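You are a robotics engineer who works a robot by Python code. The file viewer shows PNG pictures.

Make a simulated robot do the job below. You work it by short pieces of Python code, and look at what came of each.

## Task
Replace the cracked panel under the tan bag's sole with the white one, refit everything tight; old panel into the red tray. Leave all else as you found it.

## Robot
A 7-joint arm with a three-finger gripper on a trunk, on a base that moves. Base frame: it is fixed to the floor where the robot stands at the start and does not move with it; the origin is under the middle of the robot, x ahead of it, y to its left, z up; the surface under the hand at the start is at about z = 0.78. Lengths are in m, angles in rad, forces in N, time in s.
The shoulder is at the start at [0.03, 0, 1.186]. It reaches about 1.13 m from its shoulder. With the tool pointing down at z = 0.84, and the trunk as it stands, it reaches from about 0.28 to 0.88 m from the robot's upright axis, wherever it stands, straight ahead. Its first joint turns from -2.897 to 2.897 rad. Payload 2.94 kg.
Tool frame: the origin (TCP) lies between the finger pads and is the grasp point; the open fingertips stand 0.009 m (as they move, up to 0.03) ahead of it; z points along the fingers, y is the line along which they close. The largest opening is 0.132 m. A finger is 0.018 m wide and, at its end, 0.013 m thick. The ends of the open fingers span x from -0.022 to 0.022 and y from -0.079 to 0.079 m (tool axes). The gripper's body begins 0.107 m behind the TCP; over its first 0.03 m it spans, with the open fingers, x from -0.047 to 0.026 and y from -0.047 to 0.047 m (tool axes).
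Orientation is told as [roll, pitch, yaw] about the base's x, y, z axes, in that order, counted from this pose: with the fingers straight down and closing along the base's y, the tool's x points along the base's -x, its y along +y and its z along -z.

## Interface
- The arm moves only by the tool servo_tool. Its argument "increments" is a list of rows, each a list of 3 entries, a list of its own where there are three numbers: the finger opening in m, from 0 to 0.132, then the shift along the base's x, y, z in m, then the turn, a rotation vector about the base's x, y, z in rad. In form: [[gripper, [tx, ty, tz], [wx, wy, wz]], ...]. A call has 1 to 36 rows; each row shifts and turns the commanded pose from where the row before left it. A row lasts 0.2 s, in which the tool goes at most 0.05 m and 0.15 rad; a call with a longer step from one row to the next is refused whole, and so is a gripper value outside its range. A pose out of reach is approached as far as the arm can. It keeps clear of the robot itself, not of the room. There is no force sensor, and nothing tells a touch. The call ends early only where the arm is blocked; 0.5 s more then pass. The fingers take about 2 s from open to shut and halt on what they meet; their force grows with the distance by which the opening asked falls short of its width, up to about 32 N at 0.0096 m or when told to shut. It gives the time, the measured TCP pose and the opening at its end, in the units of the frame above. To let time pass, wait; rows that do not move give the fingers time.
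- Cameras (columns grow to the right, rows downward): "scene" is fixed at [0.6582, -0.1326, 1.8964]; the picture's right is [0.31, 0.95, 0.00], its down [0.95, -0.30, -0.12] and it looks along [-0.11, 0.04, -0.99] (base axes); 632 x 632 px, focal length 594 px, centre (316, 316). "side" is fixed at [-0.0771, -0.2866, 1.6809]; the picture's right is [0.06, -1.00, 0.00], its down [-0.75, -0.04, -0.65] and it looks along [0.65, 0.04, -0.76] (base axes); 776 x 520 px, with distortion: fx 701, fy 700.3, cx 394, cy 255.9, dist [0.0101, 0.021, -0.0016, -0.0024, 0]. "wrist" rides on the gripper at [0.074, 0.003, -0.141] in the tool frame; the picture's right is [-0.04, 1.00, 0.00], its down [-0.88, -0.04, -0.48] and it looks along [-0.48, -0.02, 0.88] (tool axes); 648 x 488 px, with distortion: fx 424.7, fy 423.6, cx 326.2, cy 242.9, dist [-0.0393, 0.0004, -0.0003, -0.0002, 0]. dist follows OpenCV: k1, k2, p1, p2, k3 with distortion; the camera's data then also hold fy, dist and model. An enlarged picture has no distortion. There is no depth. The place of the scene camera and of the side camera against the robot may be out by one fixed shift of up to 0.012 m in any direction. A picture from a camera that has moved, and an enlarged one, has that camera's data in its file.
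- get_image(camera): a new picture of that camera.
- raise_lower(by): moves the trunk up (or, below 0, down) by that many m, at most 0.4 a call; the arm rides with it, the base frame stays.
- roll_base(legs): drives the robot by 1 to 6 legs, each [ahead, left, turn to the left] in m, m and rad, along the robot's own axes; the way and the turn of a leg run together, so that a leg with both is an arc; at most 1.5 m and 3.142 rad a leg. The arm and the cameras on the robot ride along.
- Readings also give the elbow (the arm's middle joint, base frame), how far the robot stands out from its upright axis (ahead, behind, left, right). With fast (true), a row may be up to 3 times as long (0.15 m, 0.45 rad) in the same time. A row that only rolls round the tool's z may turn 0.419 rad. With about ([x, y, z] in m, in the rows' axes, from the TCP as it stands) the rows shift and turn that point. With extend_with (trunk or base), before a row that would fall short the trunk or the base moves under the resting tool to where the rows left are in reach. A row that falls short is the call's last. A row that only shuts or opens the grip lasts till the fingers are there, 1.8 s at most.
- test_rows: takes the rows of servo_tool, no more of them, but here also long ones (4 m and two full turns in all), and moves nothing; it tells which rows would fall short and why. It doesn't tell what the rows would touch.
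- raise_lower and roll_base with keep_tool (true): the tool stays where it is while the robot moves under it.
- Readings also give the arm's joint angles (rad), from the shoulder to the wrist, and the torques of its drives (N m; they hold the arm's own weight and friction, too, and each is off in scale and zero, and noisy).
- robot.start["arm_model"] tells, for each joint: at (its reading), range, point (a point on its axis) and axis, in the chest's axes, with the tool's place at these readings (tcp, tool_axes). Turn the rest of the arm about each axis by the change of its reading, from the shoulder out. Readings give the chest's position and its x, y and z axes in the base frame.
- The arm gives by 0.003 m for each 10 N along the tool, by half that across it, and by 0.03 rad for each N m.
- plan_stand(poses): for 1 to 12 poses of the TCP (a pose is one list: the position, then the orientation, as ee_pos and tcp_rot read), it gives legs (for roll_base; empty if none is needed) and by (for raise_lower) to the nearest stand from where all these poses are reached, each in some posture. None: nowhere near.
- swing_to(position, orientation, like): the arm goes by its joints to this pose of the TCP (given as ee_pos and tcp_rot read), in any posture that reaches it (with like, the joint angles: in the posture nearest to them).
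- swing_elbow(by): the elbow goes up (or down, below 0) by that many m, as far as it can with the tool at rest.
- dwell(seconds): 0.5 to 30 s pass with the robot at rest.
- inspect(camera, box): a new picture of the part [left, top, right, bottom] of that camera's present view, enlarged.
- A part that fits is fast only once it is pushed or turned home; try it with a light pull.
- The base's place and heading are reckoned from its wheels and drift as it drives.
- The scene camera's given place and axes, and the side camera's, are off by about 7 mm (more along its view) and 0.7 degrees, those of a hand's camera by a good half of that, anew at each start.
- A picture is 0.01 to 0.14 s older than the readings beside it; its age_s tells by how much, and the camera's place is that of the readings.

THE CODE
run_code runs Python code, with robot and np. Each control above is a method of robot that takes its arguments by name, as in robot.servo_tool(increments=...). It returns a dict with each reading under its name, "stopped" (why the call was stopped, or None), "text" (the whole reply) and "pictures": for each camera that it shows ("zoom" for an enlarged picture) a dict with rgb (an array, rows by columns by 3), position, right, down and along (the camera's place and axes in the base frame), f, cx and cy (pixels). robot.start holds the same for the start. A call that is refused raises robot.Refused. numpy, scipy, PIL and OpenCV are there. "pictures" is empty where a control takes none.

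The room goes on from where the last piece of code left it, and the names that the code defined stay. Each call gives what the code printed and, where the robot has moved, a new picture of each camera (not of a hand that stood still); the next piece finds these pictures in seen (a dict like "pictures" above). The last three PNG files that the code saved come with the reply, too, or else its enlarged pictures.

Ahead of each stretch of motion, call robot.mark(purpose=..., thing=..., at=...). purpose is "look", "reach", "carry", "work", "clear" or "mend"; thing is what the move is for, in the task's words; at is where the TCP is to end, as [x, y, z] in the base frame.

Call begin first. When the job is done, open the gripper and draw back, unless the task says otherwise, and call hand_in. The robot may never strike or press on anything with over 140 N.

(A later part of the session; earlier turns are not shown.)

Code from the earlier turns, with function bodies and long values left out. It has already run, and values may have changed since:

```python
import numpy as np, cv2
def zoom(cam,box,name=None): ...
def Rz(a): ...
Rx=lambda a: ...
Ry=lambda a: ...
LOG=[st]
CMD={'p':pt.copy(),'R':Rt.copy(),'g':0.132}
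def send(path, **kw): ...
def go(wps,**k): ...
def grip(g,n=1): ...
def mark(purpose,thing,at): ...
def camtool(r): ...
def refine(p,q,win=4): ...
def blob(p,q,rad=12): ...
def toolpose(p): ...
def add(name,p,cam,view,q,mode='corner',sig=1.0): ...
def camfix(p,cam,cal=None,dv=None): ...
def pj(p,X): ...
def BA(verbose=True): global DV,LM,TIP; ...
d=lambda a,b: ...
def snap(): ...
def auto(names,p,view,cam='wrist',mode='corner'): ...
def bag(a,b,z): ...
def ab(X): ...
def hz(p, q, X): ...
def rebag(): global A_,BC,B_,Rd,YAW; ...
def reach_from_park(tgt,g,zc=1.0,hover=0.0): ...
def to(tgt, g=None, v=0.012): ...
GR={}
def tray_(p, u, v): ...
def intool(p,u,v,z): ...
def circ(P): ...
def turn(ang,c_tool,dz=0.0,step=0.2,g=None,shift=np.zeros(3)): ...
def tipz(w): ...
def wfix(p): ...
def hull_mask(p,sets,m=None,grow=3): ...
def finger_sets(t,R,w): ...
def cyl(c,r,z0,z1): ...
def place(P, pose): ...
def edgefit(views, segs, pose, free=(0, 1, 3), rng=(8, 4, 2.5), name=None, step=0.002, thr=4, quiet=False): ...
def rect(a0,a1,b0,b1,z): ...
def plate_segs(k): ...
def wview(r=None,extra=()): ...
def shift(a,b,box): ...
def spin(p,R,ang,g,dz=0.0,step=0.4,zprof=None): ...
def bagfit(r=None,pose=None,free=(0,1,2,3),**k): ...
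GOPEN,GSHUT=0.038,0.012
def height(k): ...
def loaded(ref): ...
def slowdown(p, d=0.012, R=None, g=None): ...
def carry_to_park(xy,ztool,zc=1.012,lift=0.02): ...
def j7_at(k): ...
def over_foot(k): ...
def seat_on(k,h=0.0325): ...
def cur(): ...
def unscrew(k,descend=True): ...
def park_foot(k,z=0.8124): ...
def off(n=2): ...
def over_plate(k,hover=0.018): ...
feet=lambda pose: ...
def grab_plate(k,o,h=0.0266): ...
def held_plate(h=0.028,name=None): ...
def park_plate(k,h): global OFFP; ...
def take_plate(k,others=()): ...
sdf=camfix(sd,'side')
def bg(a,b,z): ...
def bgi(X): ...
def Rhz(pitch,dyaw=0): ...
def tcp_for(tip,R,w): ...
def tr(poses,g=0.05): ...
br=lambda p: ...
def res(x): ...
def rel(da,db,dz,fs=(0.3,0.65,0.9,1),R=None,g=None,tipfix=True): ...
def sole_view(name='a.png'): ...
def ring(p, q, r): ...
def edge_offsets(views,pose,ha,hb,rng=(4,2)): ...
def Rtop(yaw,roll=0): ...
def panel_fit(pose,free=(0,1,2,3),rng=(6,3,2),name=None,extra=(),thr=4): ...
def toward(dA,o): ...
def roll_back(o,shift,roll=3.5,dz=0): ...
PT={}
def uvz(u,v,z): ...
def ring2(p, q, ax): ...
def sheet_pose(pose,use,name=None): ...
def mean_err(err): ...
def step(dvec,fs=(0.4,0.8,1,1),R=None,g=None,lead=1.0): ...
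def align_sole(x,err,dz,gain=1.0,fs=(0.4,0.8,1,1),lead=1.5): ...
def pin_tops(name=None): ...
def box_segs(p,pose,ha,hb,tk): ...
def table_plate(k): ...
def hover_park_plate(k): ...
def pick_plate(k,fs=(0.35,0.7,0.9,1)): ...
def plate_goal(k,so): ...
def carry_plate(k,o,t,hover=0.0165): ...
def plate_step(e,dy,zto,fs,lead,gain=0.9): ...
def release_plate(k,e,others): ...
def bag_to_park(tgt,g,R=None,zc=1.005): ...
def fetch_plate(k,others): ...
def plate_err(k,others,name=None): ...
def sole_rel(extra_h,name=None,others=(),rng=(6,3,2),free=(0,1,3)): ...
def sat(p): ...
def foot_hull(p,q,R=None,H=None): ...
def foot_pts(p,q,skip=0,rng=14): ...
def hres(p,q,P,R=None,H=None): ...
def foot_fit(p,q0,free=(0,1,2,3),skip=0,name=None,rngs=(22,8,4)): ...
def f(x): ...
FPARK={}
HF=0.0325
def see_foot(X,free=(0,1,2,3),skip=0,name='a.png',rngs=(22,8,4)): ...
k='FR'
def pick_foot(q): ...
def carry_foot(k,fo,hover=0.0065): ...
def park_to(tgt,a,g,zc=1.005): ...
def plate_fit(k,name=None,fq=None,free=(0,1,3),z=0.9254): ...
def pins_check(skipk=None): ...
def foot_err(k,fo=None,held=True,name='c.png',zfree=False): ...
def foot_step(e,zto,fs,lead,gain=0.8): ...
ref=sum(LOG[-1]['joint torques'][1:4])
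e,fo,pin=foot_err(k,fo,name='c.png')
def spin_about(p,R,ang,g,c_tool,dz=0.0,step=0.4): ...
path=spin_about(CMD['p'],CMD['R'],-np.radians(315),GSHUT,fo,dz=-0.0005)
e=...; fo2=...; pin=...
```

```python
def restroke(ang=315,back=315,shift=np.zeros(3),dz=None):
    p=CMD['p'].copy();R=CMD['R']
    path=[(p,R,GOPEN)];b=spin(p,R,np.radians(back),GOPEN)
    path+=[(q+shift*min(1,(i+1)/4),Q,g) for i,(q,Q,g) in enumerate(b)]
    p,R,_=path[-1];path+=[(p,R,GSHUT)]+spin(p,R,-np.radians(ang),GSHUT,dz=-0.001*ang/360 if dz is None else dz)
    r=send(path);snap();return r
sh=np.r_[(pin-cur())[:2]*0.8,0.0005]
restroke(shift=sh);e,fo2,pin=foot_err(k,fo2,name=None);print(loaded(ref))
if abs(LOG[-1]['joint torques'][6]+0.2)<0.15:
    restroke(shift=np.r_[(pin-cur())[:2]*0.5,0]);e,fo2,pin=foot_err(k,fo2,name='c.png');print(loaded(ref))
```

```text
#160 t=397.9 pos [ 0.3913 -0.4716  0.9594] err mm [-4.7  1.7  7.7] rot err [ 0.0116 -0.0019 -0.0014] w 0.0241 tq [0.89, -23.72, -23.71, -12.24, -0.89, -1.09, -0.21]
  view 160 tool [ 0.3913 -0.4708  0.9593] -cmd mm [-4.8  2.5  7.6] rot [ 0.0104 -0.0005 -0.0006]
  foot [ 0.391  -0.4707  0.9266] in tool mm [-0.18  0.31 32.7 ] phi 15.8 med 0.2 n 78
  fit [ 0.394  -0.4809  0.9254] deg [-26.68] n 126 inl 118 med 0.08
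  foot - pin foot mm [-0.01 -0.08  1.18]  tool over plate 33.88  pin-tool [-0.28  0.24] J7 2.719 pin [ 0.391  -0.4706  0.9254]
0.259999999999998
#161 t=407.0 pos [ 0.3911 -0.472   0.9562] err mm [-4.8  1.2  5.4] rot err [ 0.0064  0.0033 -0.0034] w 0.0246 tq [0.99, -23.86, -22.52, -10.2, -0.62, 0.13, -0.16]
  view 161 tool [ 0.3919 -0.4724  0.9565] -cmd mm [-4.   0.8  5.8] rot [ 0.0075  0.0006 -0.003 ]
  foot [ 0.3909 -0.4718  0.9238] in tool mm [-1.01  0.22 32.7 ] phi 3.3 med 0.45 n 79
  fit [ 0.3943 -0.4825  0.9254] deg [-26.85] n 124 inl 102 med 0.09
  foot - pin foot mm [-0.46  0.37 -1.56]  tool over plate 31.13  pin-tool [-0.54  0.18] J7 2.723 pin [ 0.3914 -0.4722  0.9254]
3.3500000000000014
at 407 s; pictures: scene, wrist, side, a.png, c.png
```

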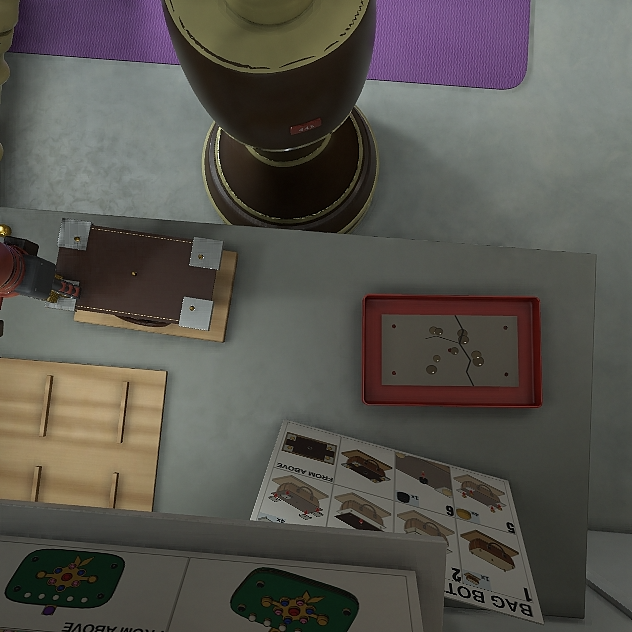

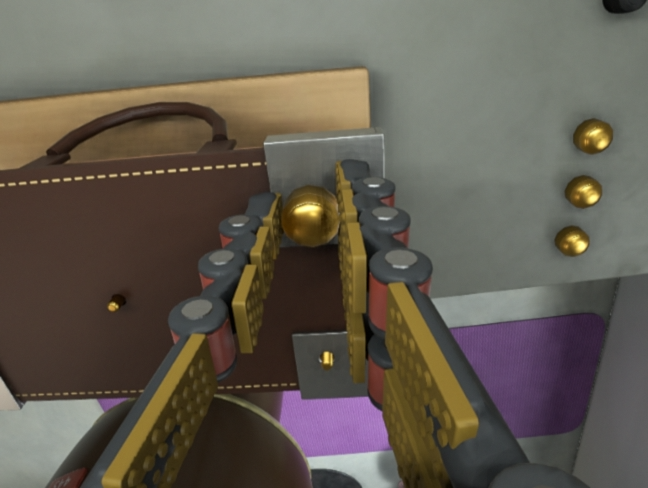

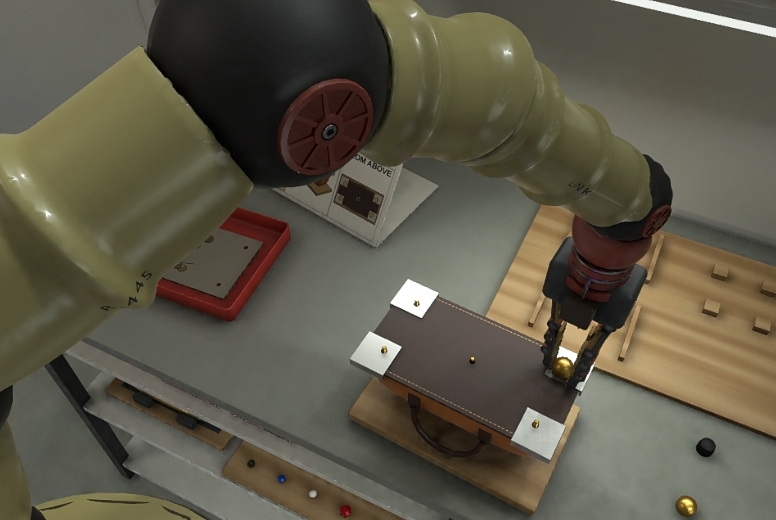

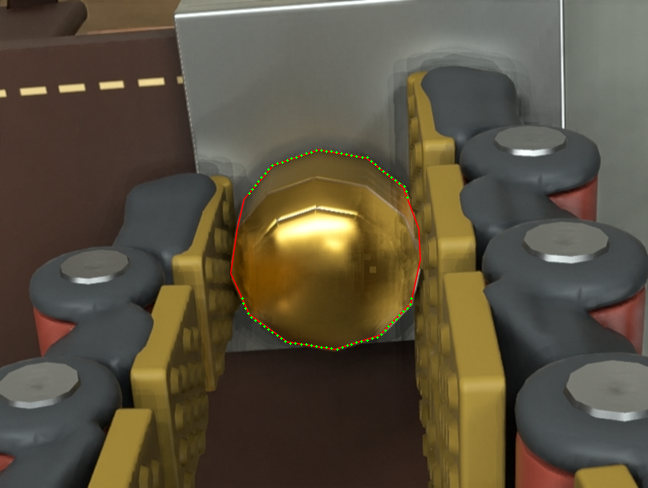

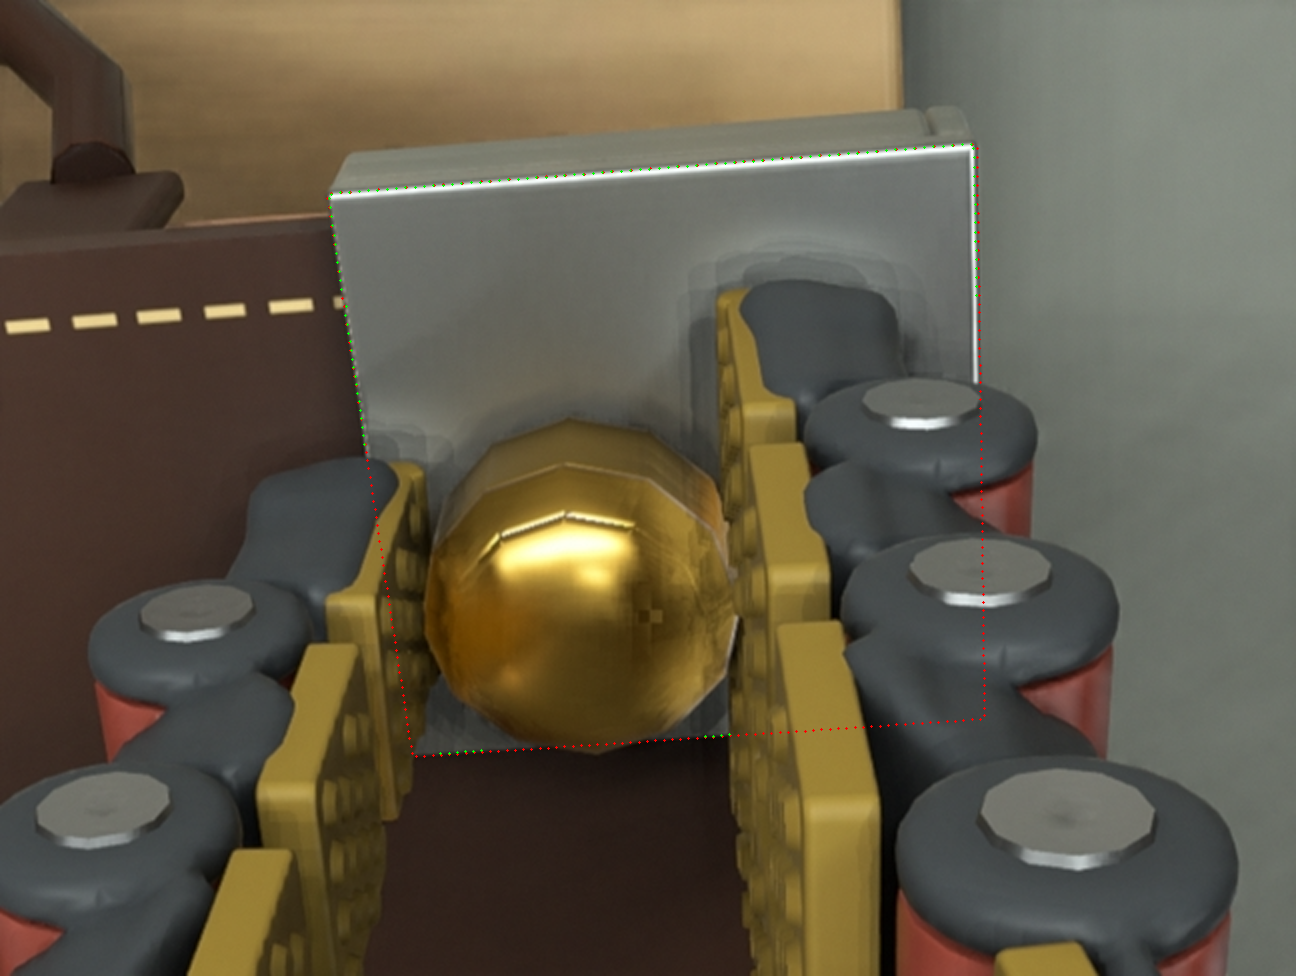

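```python
def phi_now():
    t,R=LOG[-1]['tp'];q,z=see_foot(t+R@fo2,free=(0,1,3),skip=0.5,rngs=(10,5,3));return np.degrees(q[3])%30
def more(ang):
    send(spin(CMD['p'],CMD['R'],-np.radians(ang),GSHUT,dz=-0.001*ang/360,step=0.25));snap()
restroke(ang=100,shift=np.r_[(pin-cur())[:2]*0.5,0.0008]);phi_now();tot=1045
print('total',tot,'T7',LOG[-1]['joint torques'][6],loaded(ref))
while abs(LOG[-1]['joint torques'][6]+0.2)<0.15 and tot<1130:
    more(40);tot+=40;phi_now();print('total',tot,'T7',LOG[-1]['joint torques'][6],loaded(ref))
e,fo2,pin=foot_err(k,fo2,name='c.png')
```

```text
#162 t=413.9 pos [ 0.3915 -0.4722  0.957 ] err mm [-4.1  0.9  5.7] rot err [-0.0008 -0.0021 -0.0027] w 0.0241 tq [-1.4, -25.61, -24.21, -11.28, 0.16, -0.37, -0.16]
  view 162 tool [ 0.391  -0.4712  0.9574] -cmd mm [-4.6  1.9  6.1] rot [ 0.0014 -0.0027 -0.0039]
  foot [ 0.391  -0.4709  0.9247] in tool mm [ 0.05  0.29 32.7 ] phi 22.4 med 0.22 n 71
total 1045 T7 -0.16 -1.1700000000000017
#163 t=415.3 pos [ 0.3915 -0.472   0.9569] err mm [-4.1  1.1  5.7] rot err [0.0031 0.0028 0.0025] w 0.0241 tq [0.31, -25.47, -26.11, -11.59, -0.09, -0.47, -0.08]
  view 163 tool [ 0.3908 -0.4709  0.9578] -cmd mm [-4.8  2.2  6.6] rot [0.0038 0.0011 0.0013]
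  foot [ 0.3909 -0.4705  0.9251] in tool mm [ 0.02  0.3  32.7 ] phi 12.7 med 0.19 n 72
total 1085 T7 -0.08 -3.240000000000002
#164 t=416.4 pos [ 0.3917 -0.4719  0.9566] err mm [-3.9  1.2  5.5] rot err [0.0027 0.005  0.0096] w 0.0241 tq [1.03, -25.38, -24.65, -12.32, -0.37, -0.55, 0.03]
  view 164 tool [ 0.3901 -0.472   0.9573] -cmd mm [-5.5  1.1  6.2] rot [0.0008 0.0053 0.0084]
  foot [ 0.3902 -0.4717  0.9245] in tool mm [ 0.19  0.31 32.7 ] phi 22.2 med 0.27 n 75
total 1125 T7 0.03 -2.4200000000000017
  foot [ 0.3902 -0.4717  0.9245] in tool mm [ 0.19  0.31 32.7 ] phi 22.2 med 0.27 n 74
  fit [ 0.3929 -0.4812  0.9254] deg [-27.04] n 104 inl 90 med 0.24
  foot - pin foot mm [ 0.17 -0.88 -0.85]  tool over plate 31.85  pin-tool [-0.1   1.17] J7 0.367 pin [ 0.39   -0.4709  0.9254]
at 416 s; pictures: scene, wrist, side, a.png, c.png
```

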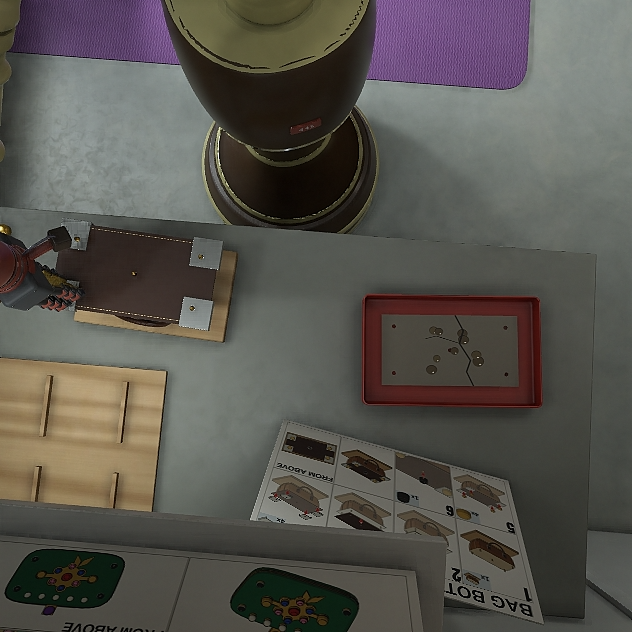

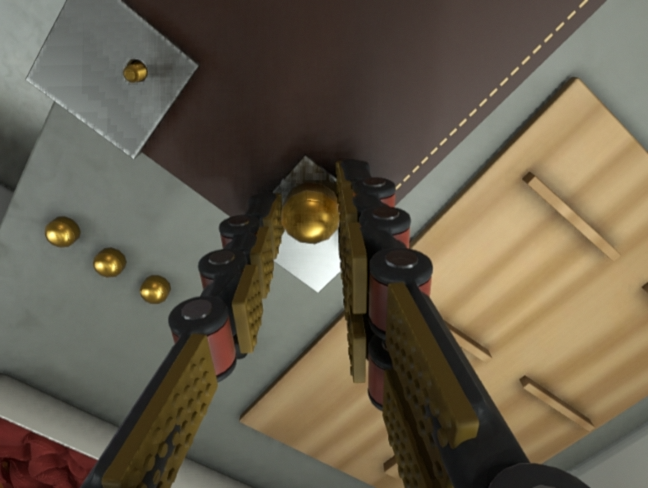

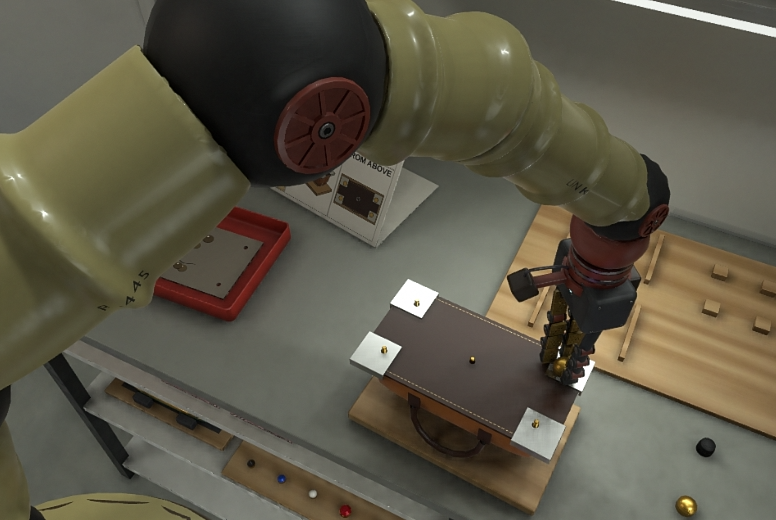

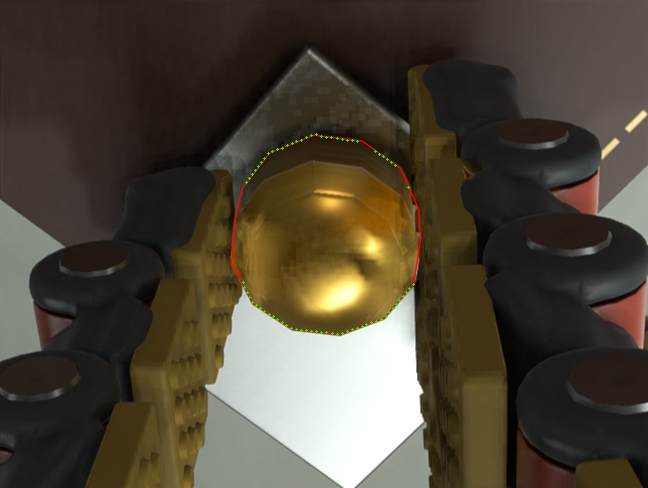

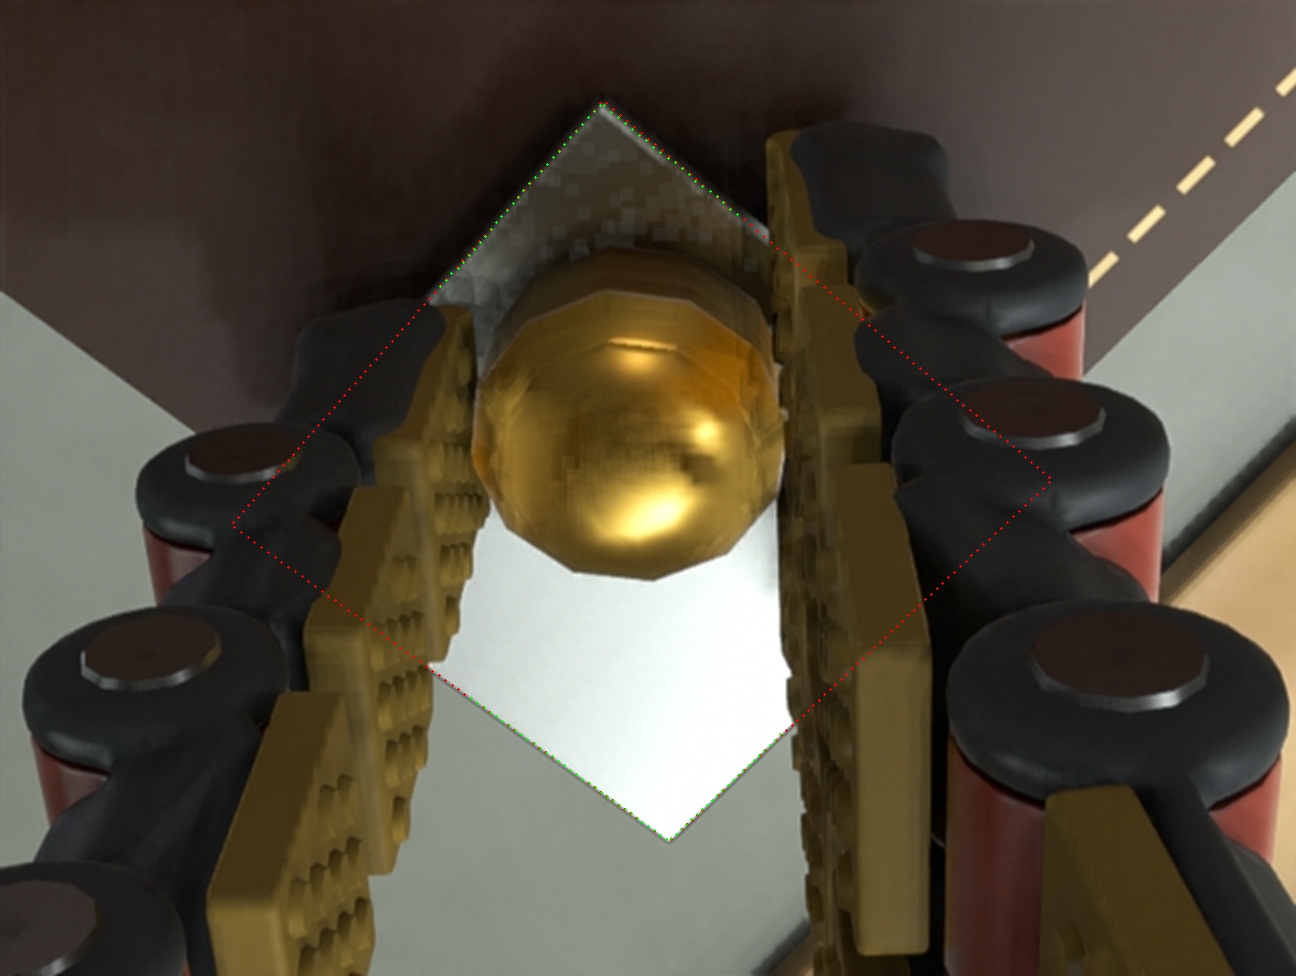

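```python
for j in GR:
    p=wfix(GR[j][1]);t,R=toolpose(GR[j][1]);q,P,m=foot_fit(p,[*(t+R@[0,0,HF]),0],free=(0,1,3),skip=0.5 if j=='FR' else 0);print(j,'original phi',round(np.degrees(q[3])%30,1),round(m,2))
more(24);phi_now();print('T7',LOG[-1]['joint torques'][6],loaded(ref))
o=bagfit()
```

```text
FR original phi 3.2 0.19
NR original phi 3.8 0.39
FL original phi 4.0 0.35
NL original phi 4.4 0.88
#165 t=417.3 pos [ 0.3916 -0.4721  0.9566] err mm [-4.   1.   5.6] rot err [0.0087 0.0049 0.0075] w 0.0241 tq [0.88, -25.32, -25.27, -12.8, 0.07, -0.76, 0.1]
  view 165 tool [ 0.3914 -0.4709  0.9577] -cmd mm [-4.2  2.2  6.7] rot [0.0086 0.0043 0.0088]
  foot [ 0.3917 -0.4704  0.925 ] in tool mm [ 0.28  0.38 32.7 ] phi 22.0 med 0.22 n 76
T7 0.1 -3.460000000000001
  fit [ 0.3998 -0.3588  0.9261] deg [-27.07] n 127 inl 116 med 0.31
at 417 s; pictures: scene, wrist, side, a.png
```

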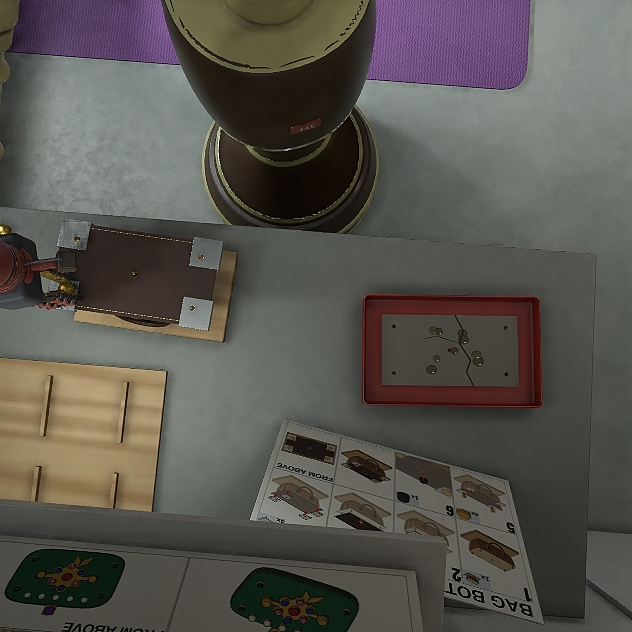

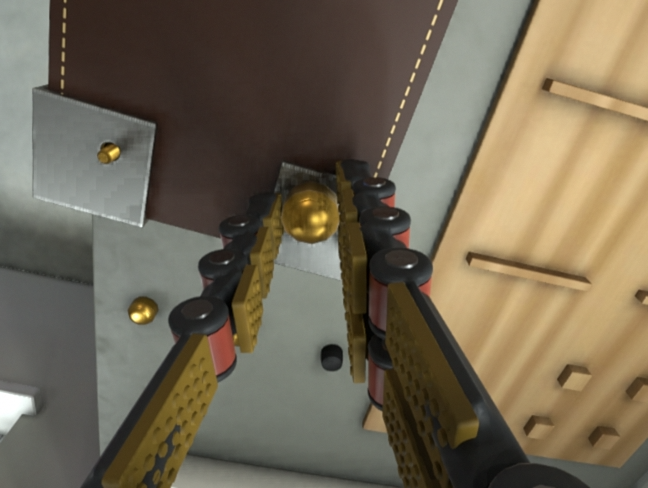

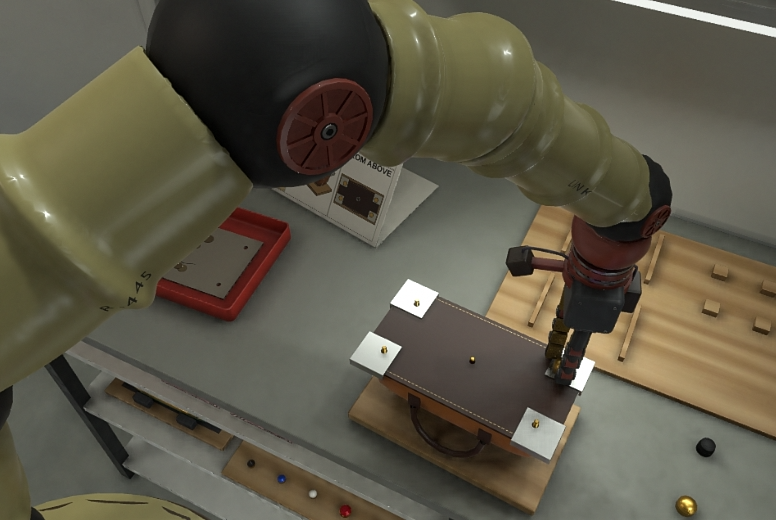

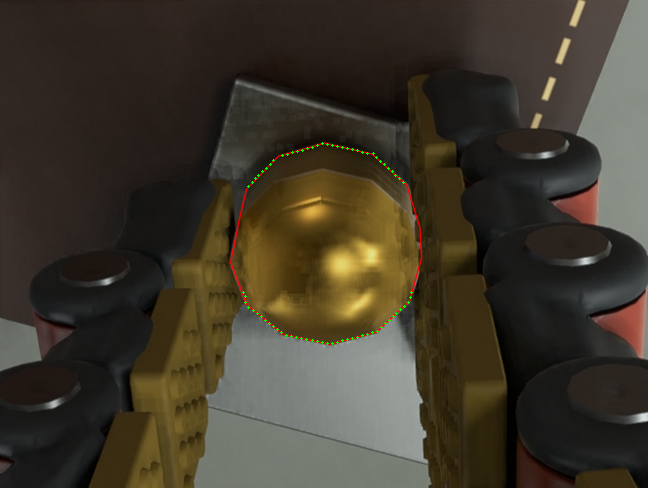

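```python
def light_pull(d=0.003):
    l0=sum(LOG[-1]['joint torques'][1:4]);a=LOG[-1]['pictures']['wrist'];z0=cur()[2]
    send(step([0,0,d],fs=(0.4,0.85,1)));snap();l=loaded(l0)
    print('  pull: load',round(l,1),'rise mm',round((cur()[2]-z0)*1e3,1));return l
l=light_pull(0.0025);phi_now();o=bagfit();print(cur()[2]-o[2])
```

```text
#166 t=417.9 pos [ 0.3916 -0.4721  0.9566] err mm [-4.   1.   3.1] rot err [0.0058 0.0053 0.0055] w 0.0241 tq [0.64, -27.67, -26.77, -13.27, -0.02, -0.4, 0.02]
  view 166 tool [ 0.3914 -0.471   0.9577] -cmd mm [-4.3  2.2  4.2] rot [0.0089 0.0044 0.0059]
  pull: load -4.3 rise mm -0.0
  foot [ 0.3916 -0.4705  0.925 ] in tool mm [ 0.27  0.35 32.7 ] phi 22.0 med 0.25 n 76
  fit [ 0.3996 -0.3588  0.926 ] deg [-27.01] n 127 inl 115 med 0.26
0.03169810278976104
at 418 s; pictures: scene, wrist, side, a.png
```

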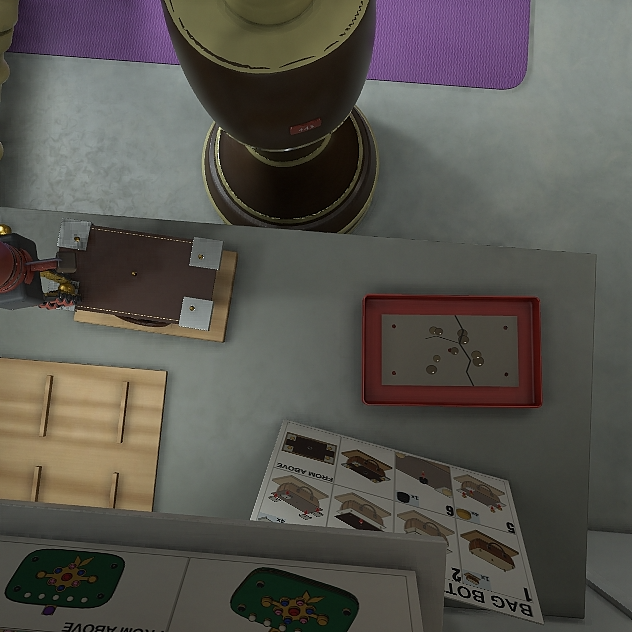

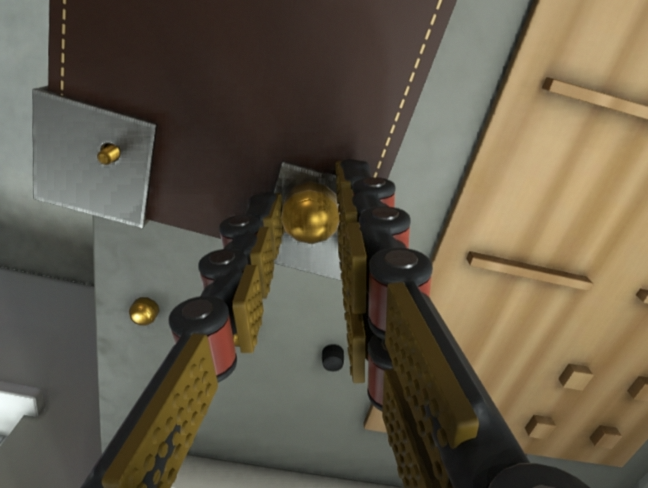

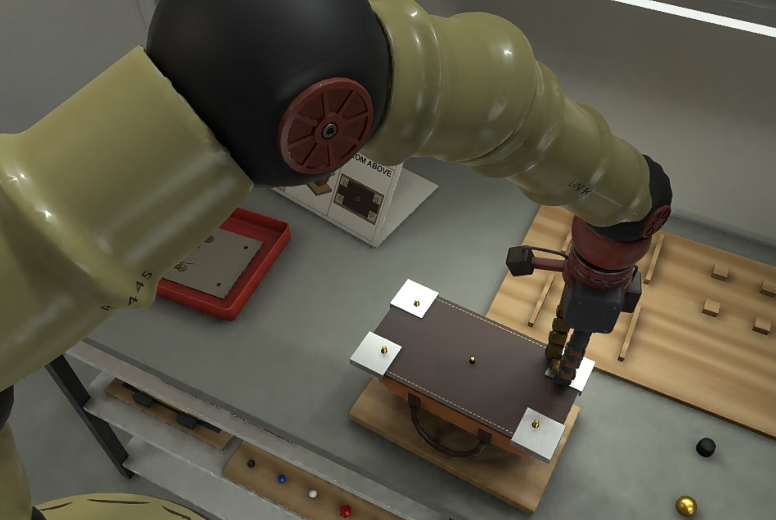

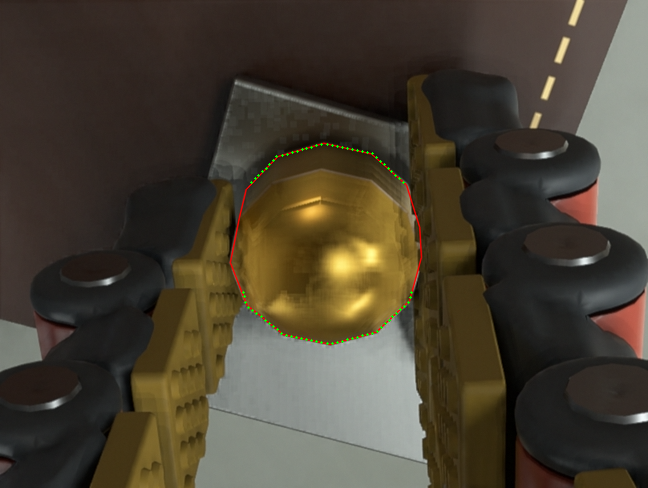

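```python
OFFN=np.array([-0.0046,0.0017,0.0064])
def off(n=2): return OFFN.copy()
def let_go(thing,g=0.042):
    mark('clear',thing,cur()+[0,0,0.05]);grip(g)
def go_foot(k):
    tgt=FPARK[k]+[0,0,HF+0.016];mark('reach','gold foot',tgt-[0,0,0.016]);bag_to_park(tgt,0.042)
    return see_foot(FPARK[k])[0]
let_go('gold foot');k='NL';q=go_foot(k)
u=pj(sdf,PT['FR'])[0];zoom('side',[u[0]-64,u[1]-43,u[0]+65,u[1]+43],'b.png');
```

```text
#167 t=418.9 pos [ 0.3913 -0.472   0.9594] err mm [-4.3  1.1  5.9] rot err [0.0014 0.0028 0.0015] w 0.0422 tq [-1.07, -25.12, -23.81, -10.82, 0.02, -0.15, -0.19]
#168 t=423.6 pos [ 0.2048 -0.6009  0.828 ] err mm [-3.1  2.8  5.9] rot err [-0.0018  0.0009 -0.0009] w 0.0422 tq [-0.66, -28.87, -23.14, -9.78, 0.07, -0.04, -0.24]
  view 168 tool [ 0.2042 -0.5997  0.8283] -cmd mm [-3.7  3.9  6.2] rot [-0.0021  0.0002 -0.0001]
  foot [ 0.203  -0.6034  0.7789] in tool mm [-0.49 -3.68 49.41] phi 3.6 med 0.22 n 115
at 424 s; pictures: scene, wrist, side, a.png, b.png
```

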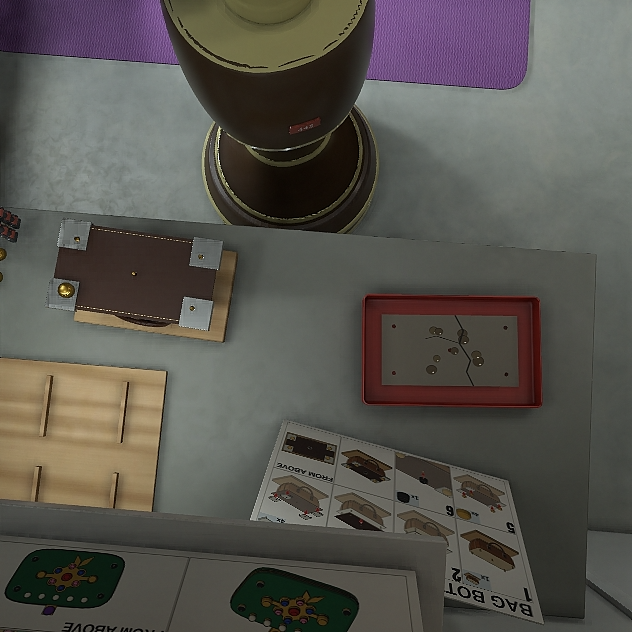

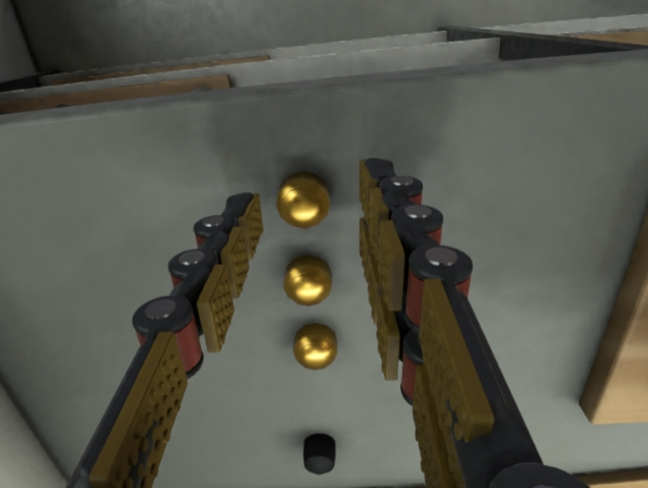

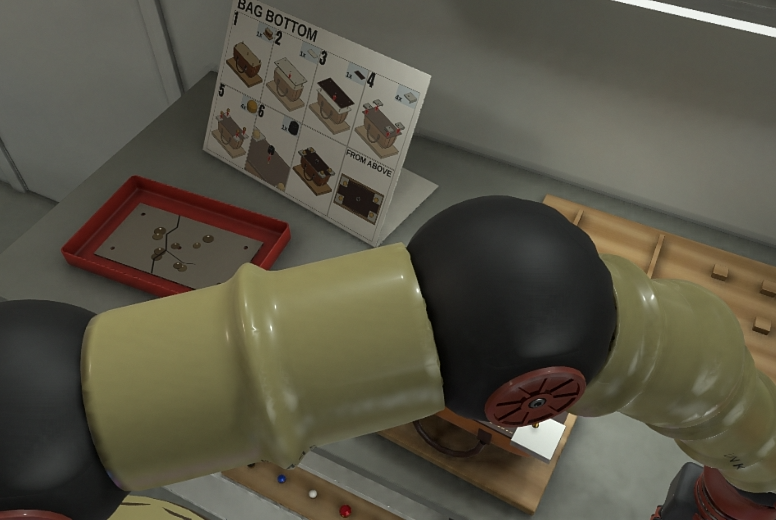

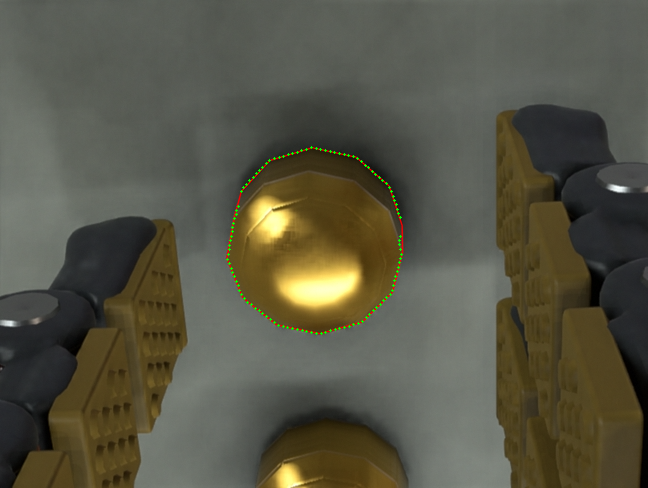

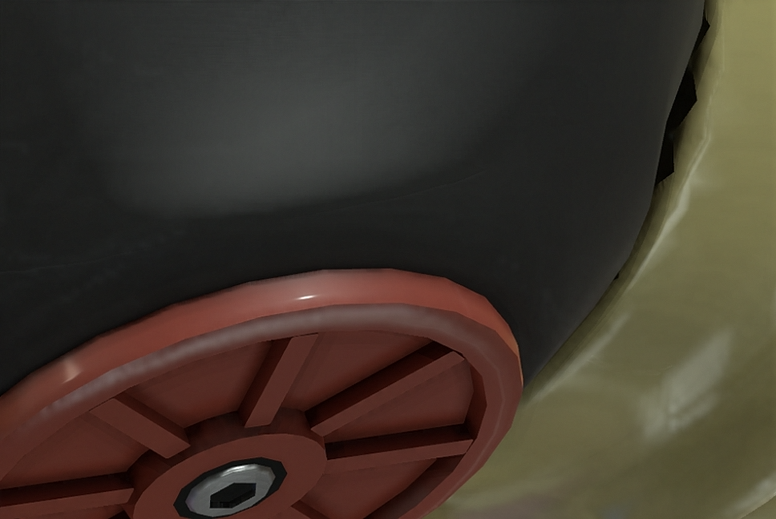

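```python
fo=pick_foot(q)
assert 0.0232<LOG[-1]['gripper_width']<0.0255 and abs(fo[0])<0.0025 and 0.031<fo[2]<0.0345
carry_foot(k,fo);e,fo,pin=foot_err(k,fo);ref=sum(LOG[-1]['joint torques'][1:4])
```

```text
#169 t=425.5 pos [ 0.2019 -0.6045  0.8133] err mm [-5.   2.2  7.5] rot err [ 0.0009  0.004  -0.0009] w 0.0246 tq [-0.49, -28.6, -23.12, -9.79, 0.05, -0.02, -0.24]
  view 169 tool [ 0.2022 -0.6054  0.8135] -cmd mm [-4.7  1.4  7.7] rot [ 0.0016  0.0029 -0.0009]
  foot [ 0.2025 -0.6054  0.7806] in tool mm [-0.37  0.14 32.87] phi 2.4 med 0.17 n 77
#170 t=430.3 pos [ 0.4046 -0.2492  0.9732] err mm [-5.2 -0.1  6.7] rot err [ 0.0037 -0.0035  0.0022] w 0.0246 tq [-1.39, -15.66, -20.84, -10.1, -0.1, 0.08, -0.2]
  view 170 tool [ 0.4042 -0.2502  0.973 ] -cmd mm [-5.5 -1.1  6.5] rot [ 0.0023 -0.0045  0.0019]
  foot [ 0.4039 -0.25    0.9401] in tool mm [-0.35  0.31 32.87] phi 4.3 med 0.31 n 79
  fit [ 0.4032 -0.2389  0.9254] deg [-26.65] n 146 inl 118 med 0.17
  foot - pin foot mm [-2.   -1.63 14.69]  tool over plate 47.56  pin-tool [1.69 1.81] J7 -2.784 pin [ 0.4059 -0.2484  0.9254]
at 430 s; pictures: scene, wrist, side, a.png, c.png
```

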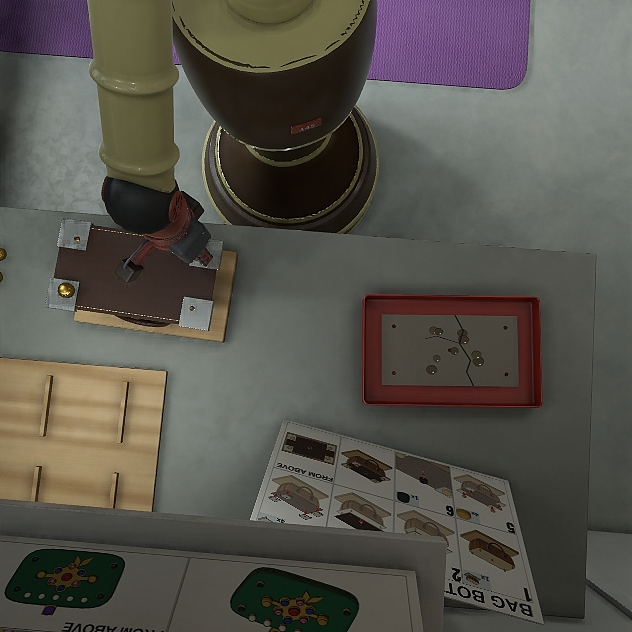

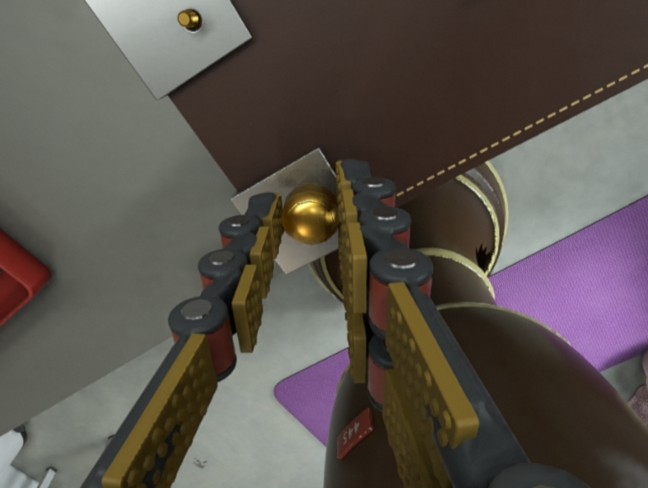

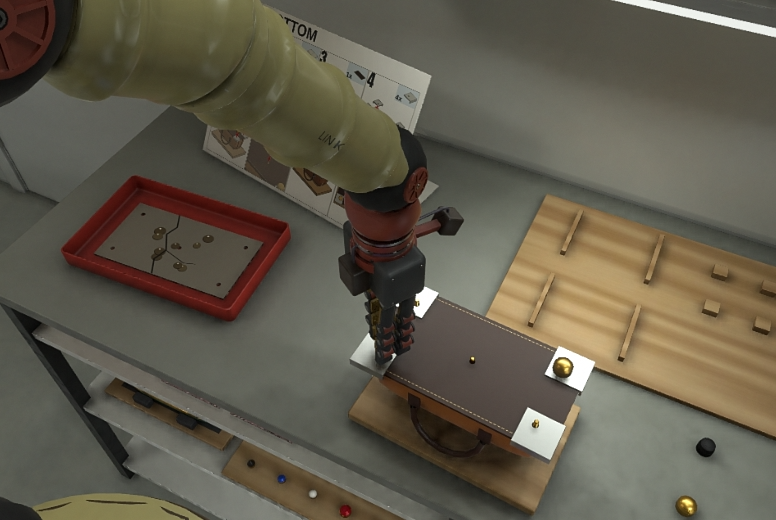

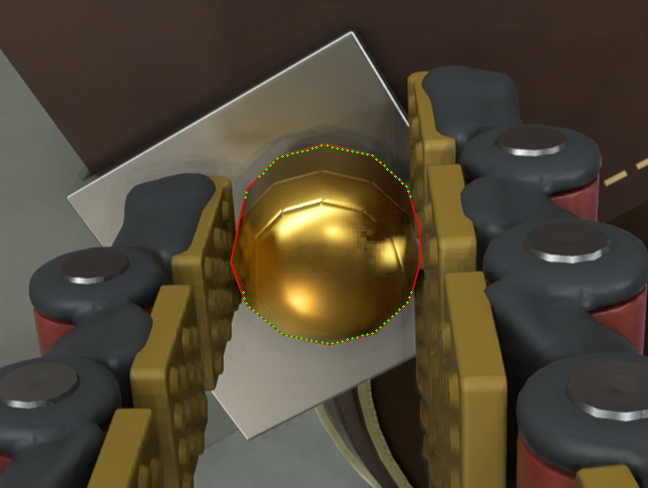

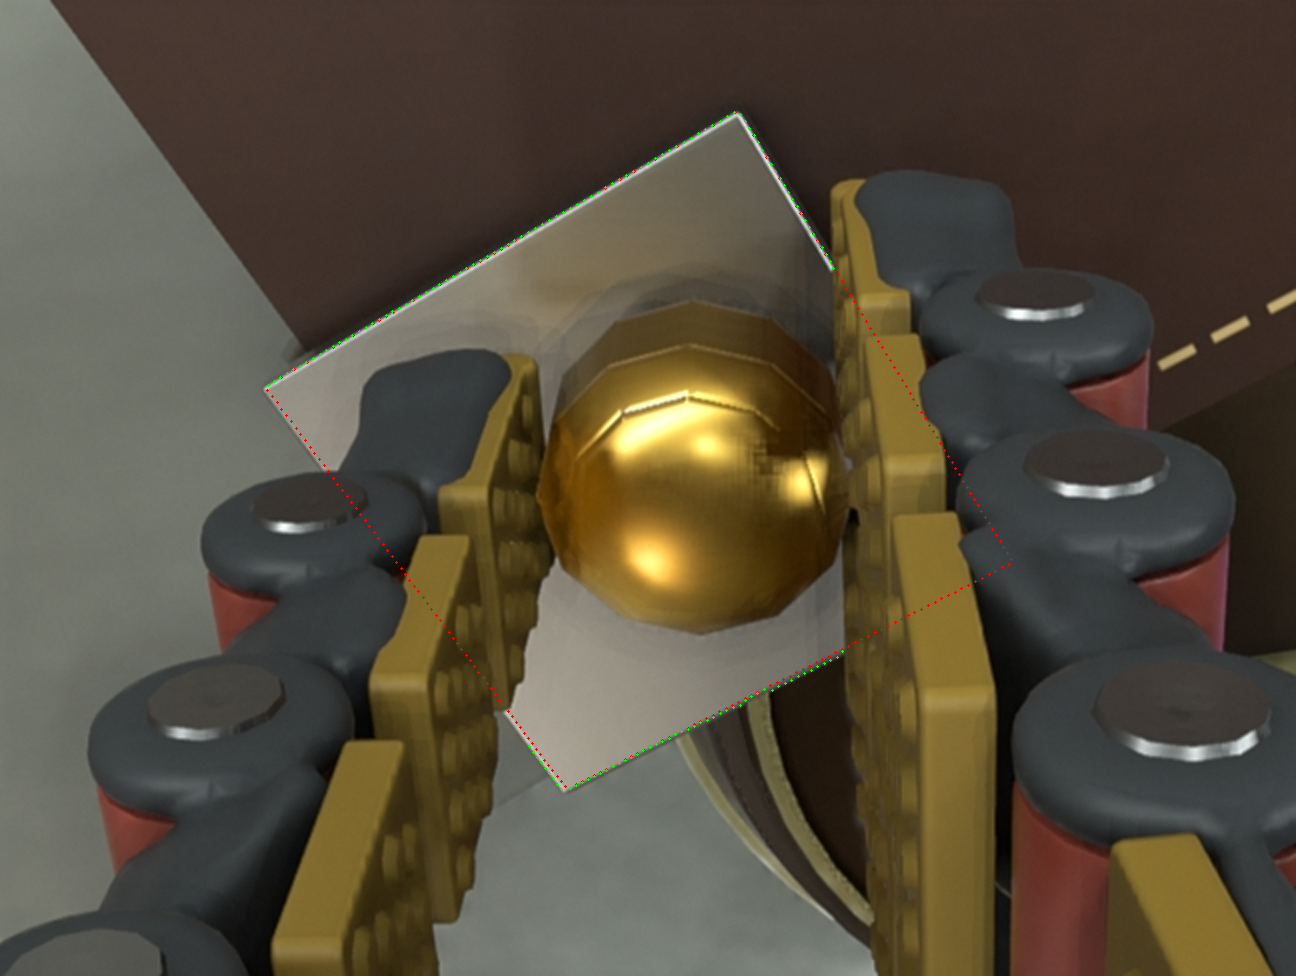

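```python
foot_step(e,0.0098,(0.15,0.5,0.85,1),7,gain=0.8)
e,fo,pin=foot_err(k,fo,name=None);print(loaded(ref))
```

```text
#171 t=431.3 pos [ 0.4078 -0.2487  0.9675] err mm [-3.5 -0.9  5.9] rot err [ 0.0025 -0.0019  0.0022] w 0.0246 tq [-1.03, -15.56, -21.4, -9.94, -0.07, -0.08, -0.21]
  view 171 tool [ 0.4064 -0.2489  0.9666] -cmd mm [-4.9 -1.2  5.1] rot [ 0.0028 -0.0033  0.0023]
  foot [ 0.406  -0.2487  0.9338] in tool mm [-0.37  0.31 32.87] phi 4.5 med 0.45 n 75
  fit [ 0.4028 -0.2399  0.9254] deg [-26.51] n 119 inl 87 med 0.36
  foot - pin foot mm [0.52 0.68 8.37]  tool over plate 41.24  pin-tool [-0.88 -0.47] J7 -2.775 pin [ 0.4055 -0.2494  0.9254]
-0.29999999999999716
at 431 s; pictures: scene, wrist, side, a.png
```

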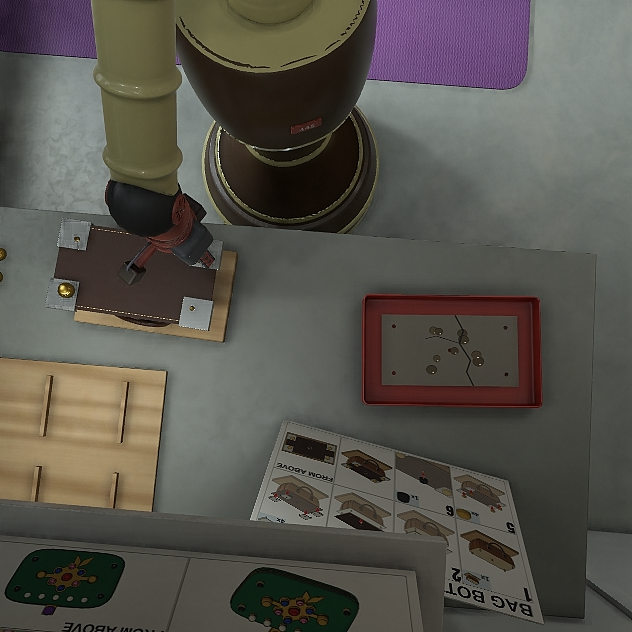

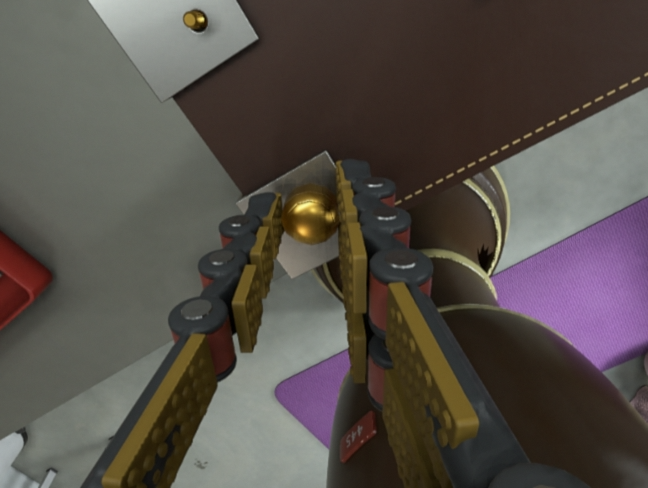

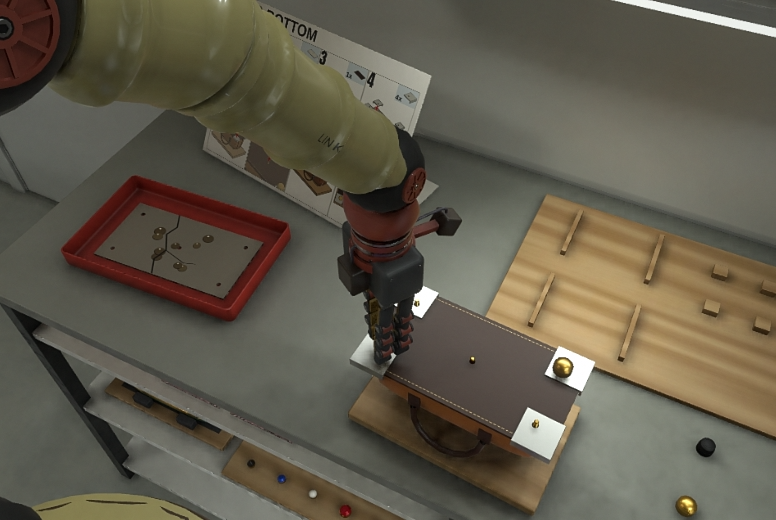

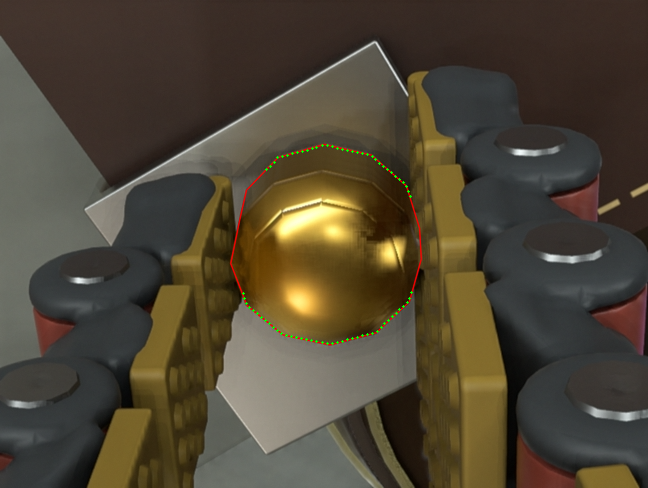

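```python
e[2]=0.0089
foot_step(e,0.0016,(0.04,0.25,0.6,0.9,1),25,gain=0.7)
e,fo,pin=foot_err(k,fo,name=None);print(loaded(ref))
```

```text
#172 t=432.4 pos [ 0.4067 -0.2488  0.9608] err mm [-4.3 -0.5  6.5] rot err [ 0.0025 -0.0019  0.0022] w 0.0246 tq [-1.72, -14.73, -19.62, -8.79, 0.15, 0.51, -0.18]
  view 172 tool [ 0.4057 -0.2491  0.9609] -cmd mm [-5.2 -0.9  6.6] rot [ 0.0019 -0.0012  0.0035]
  foot [ 0.4055 -0.2491  0.928 ] in tool mm [-0.16  0.29 32.87] phi 4.4 med 0.35 n 78
  fit [ 0.402  -0.2391  0.9254] deg [-26.55] n 111 inl 83 med 0.22
  foot - pin foot mm [ 0.76 -0.49  2.59]  tool over plate 35.47  pin-tool [-1.04  0.52] J7 -2.773 pin [ 0.4047 -0.2486  0.9254]
3.460000000000001
at 432 s; pictures: scene, wrist, side, a.png
```

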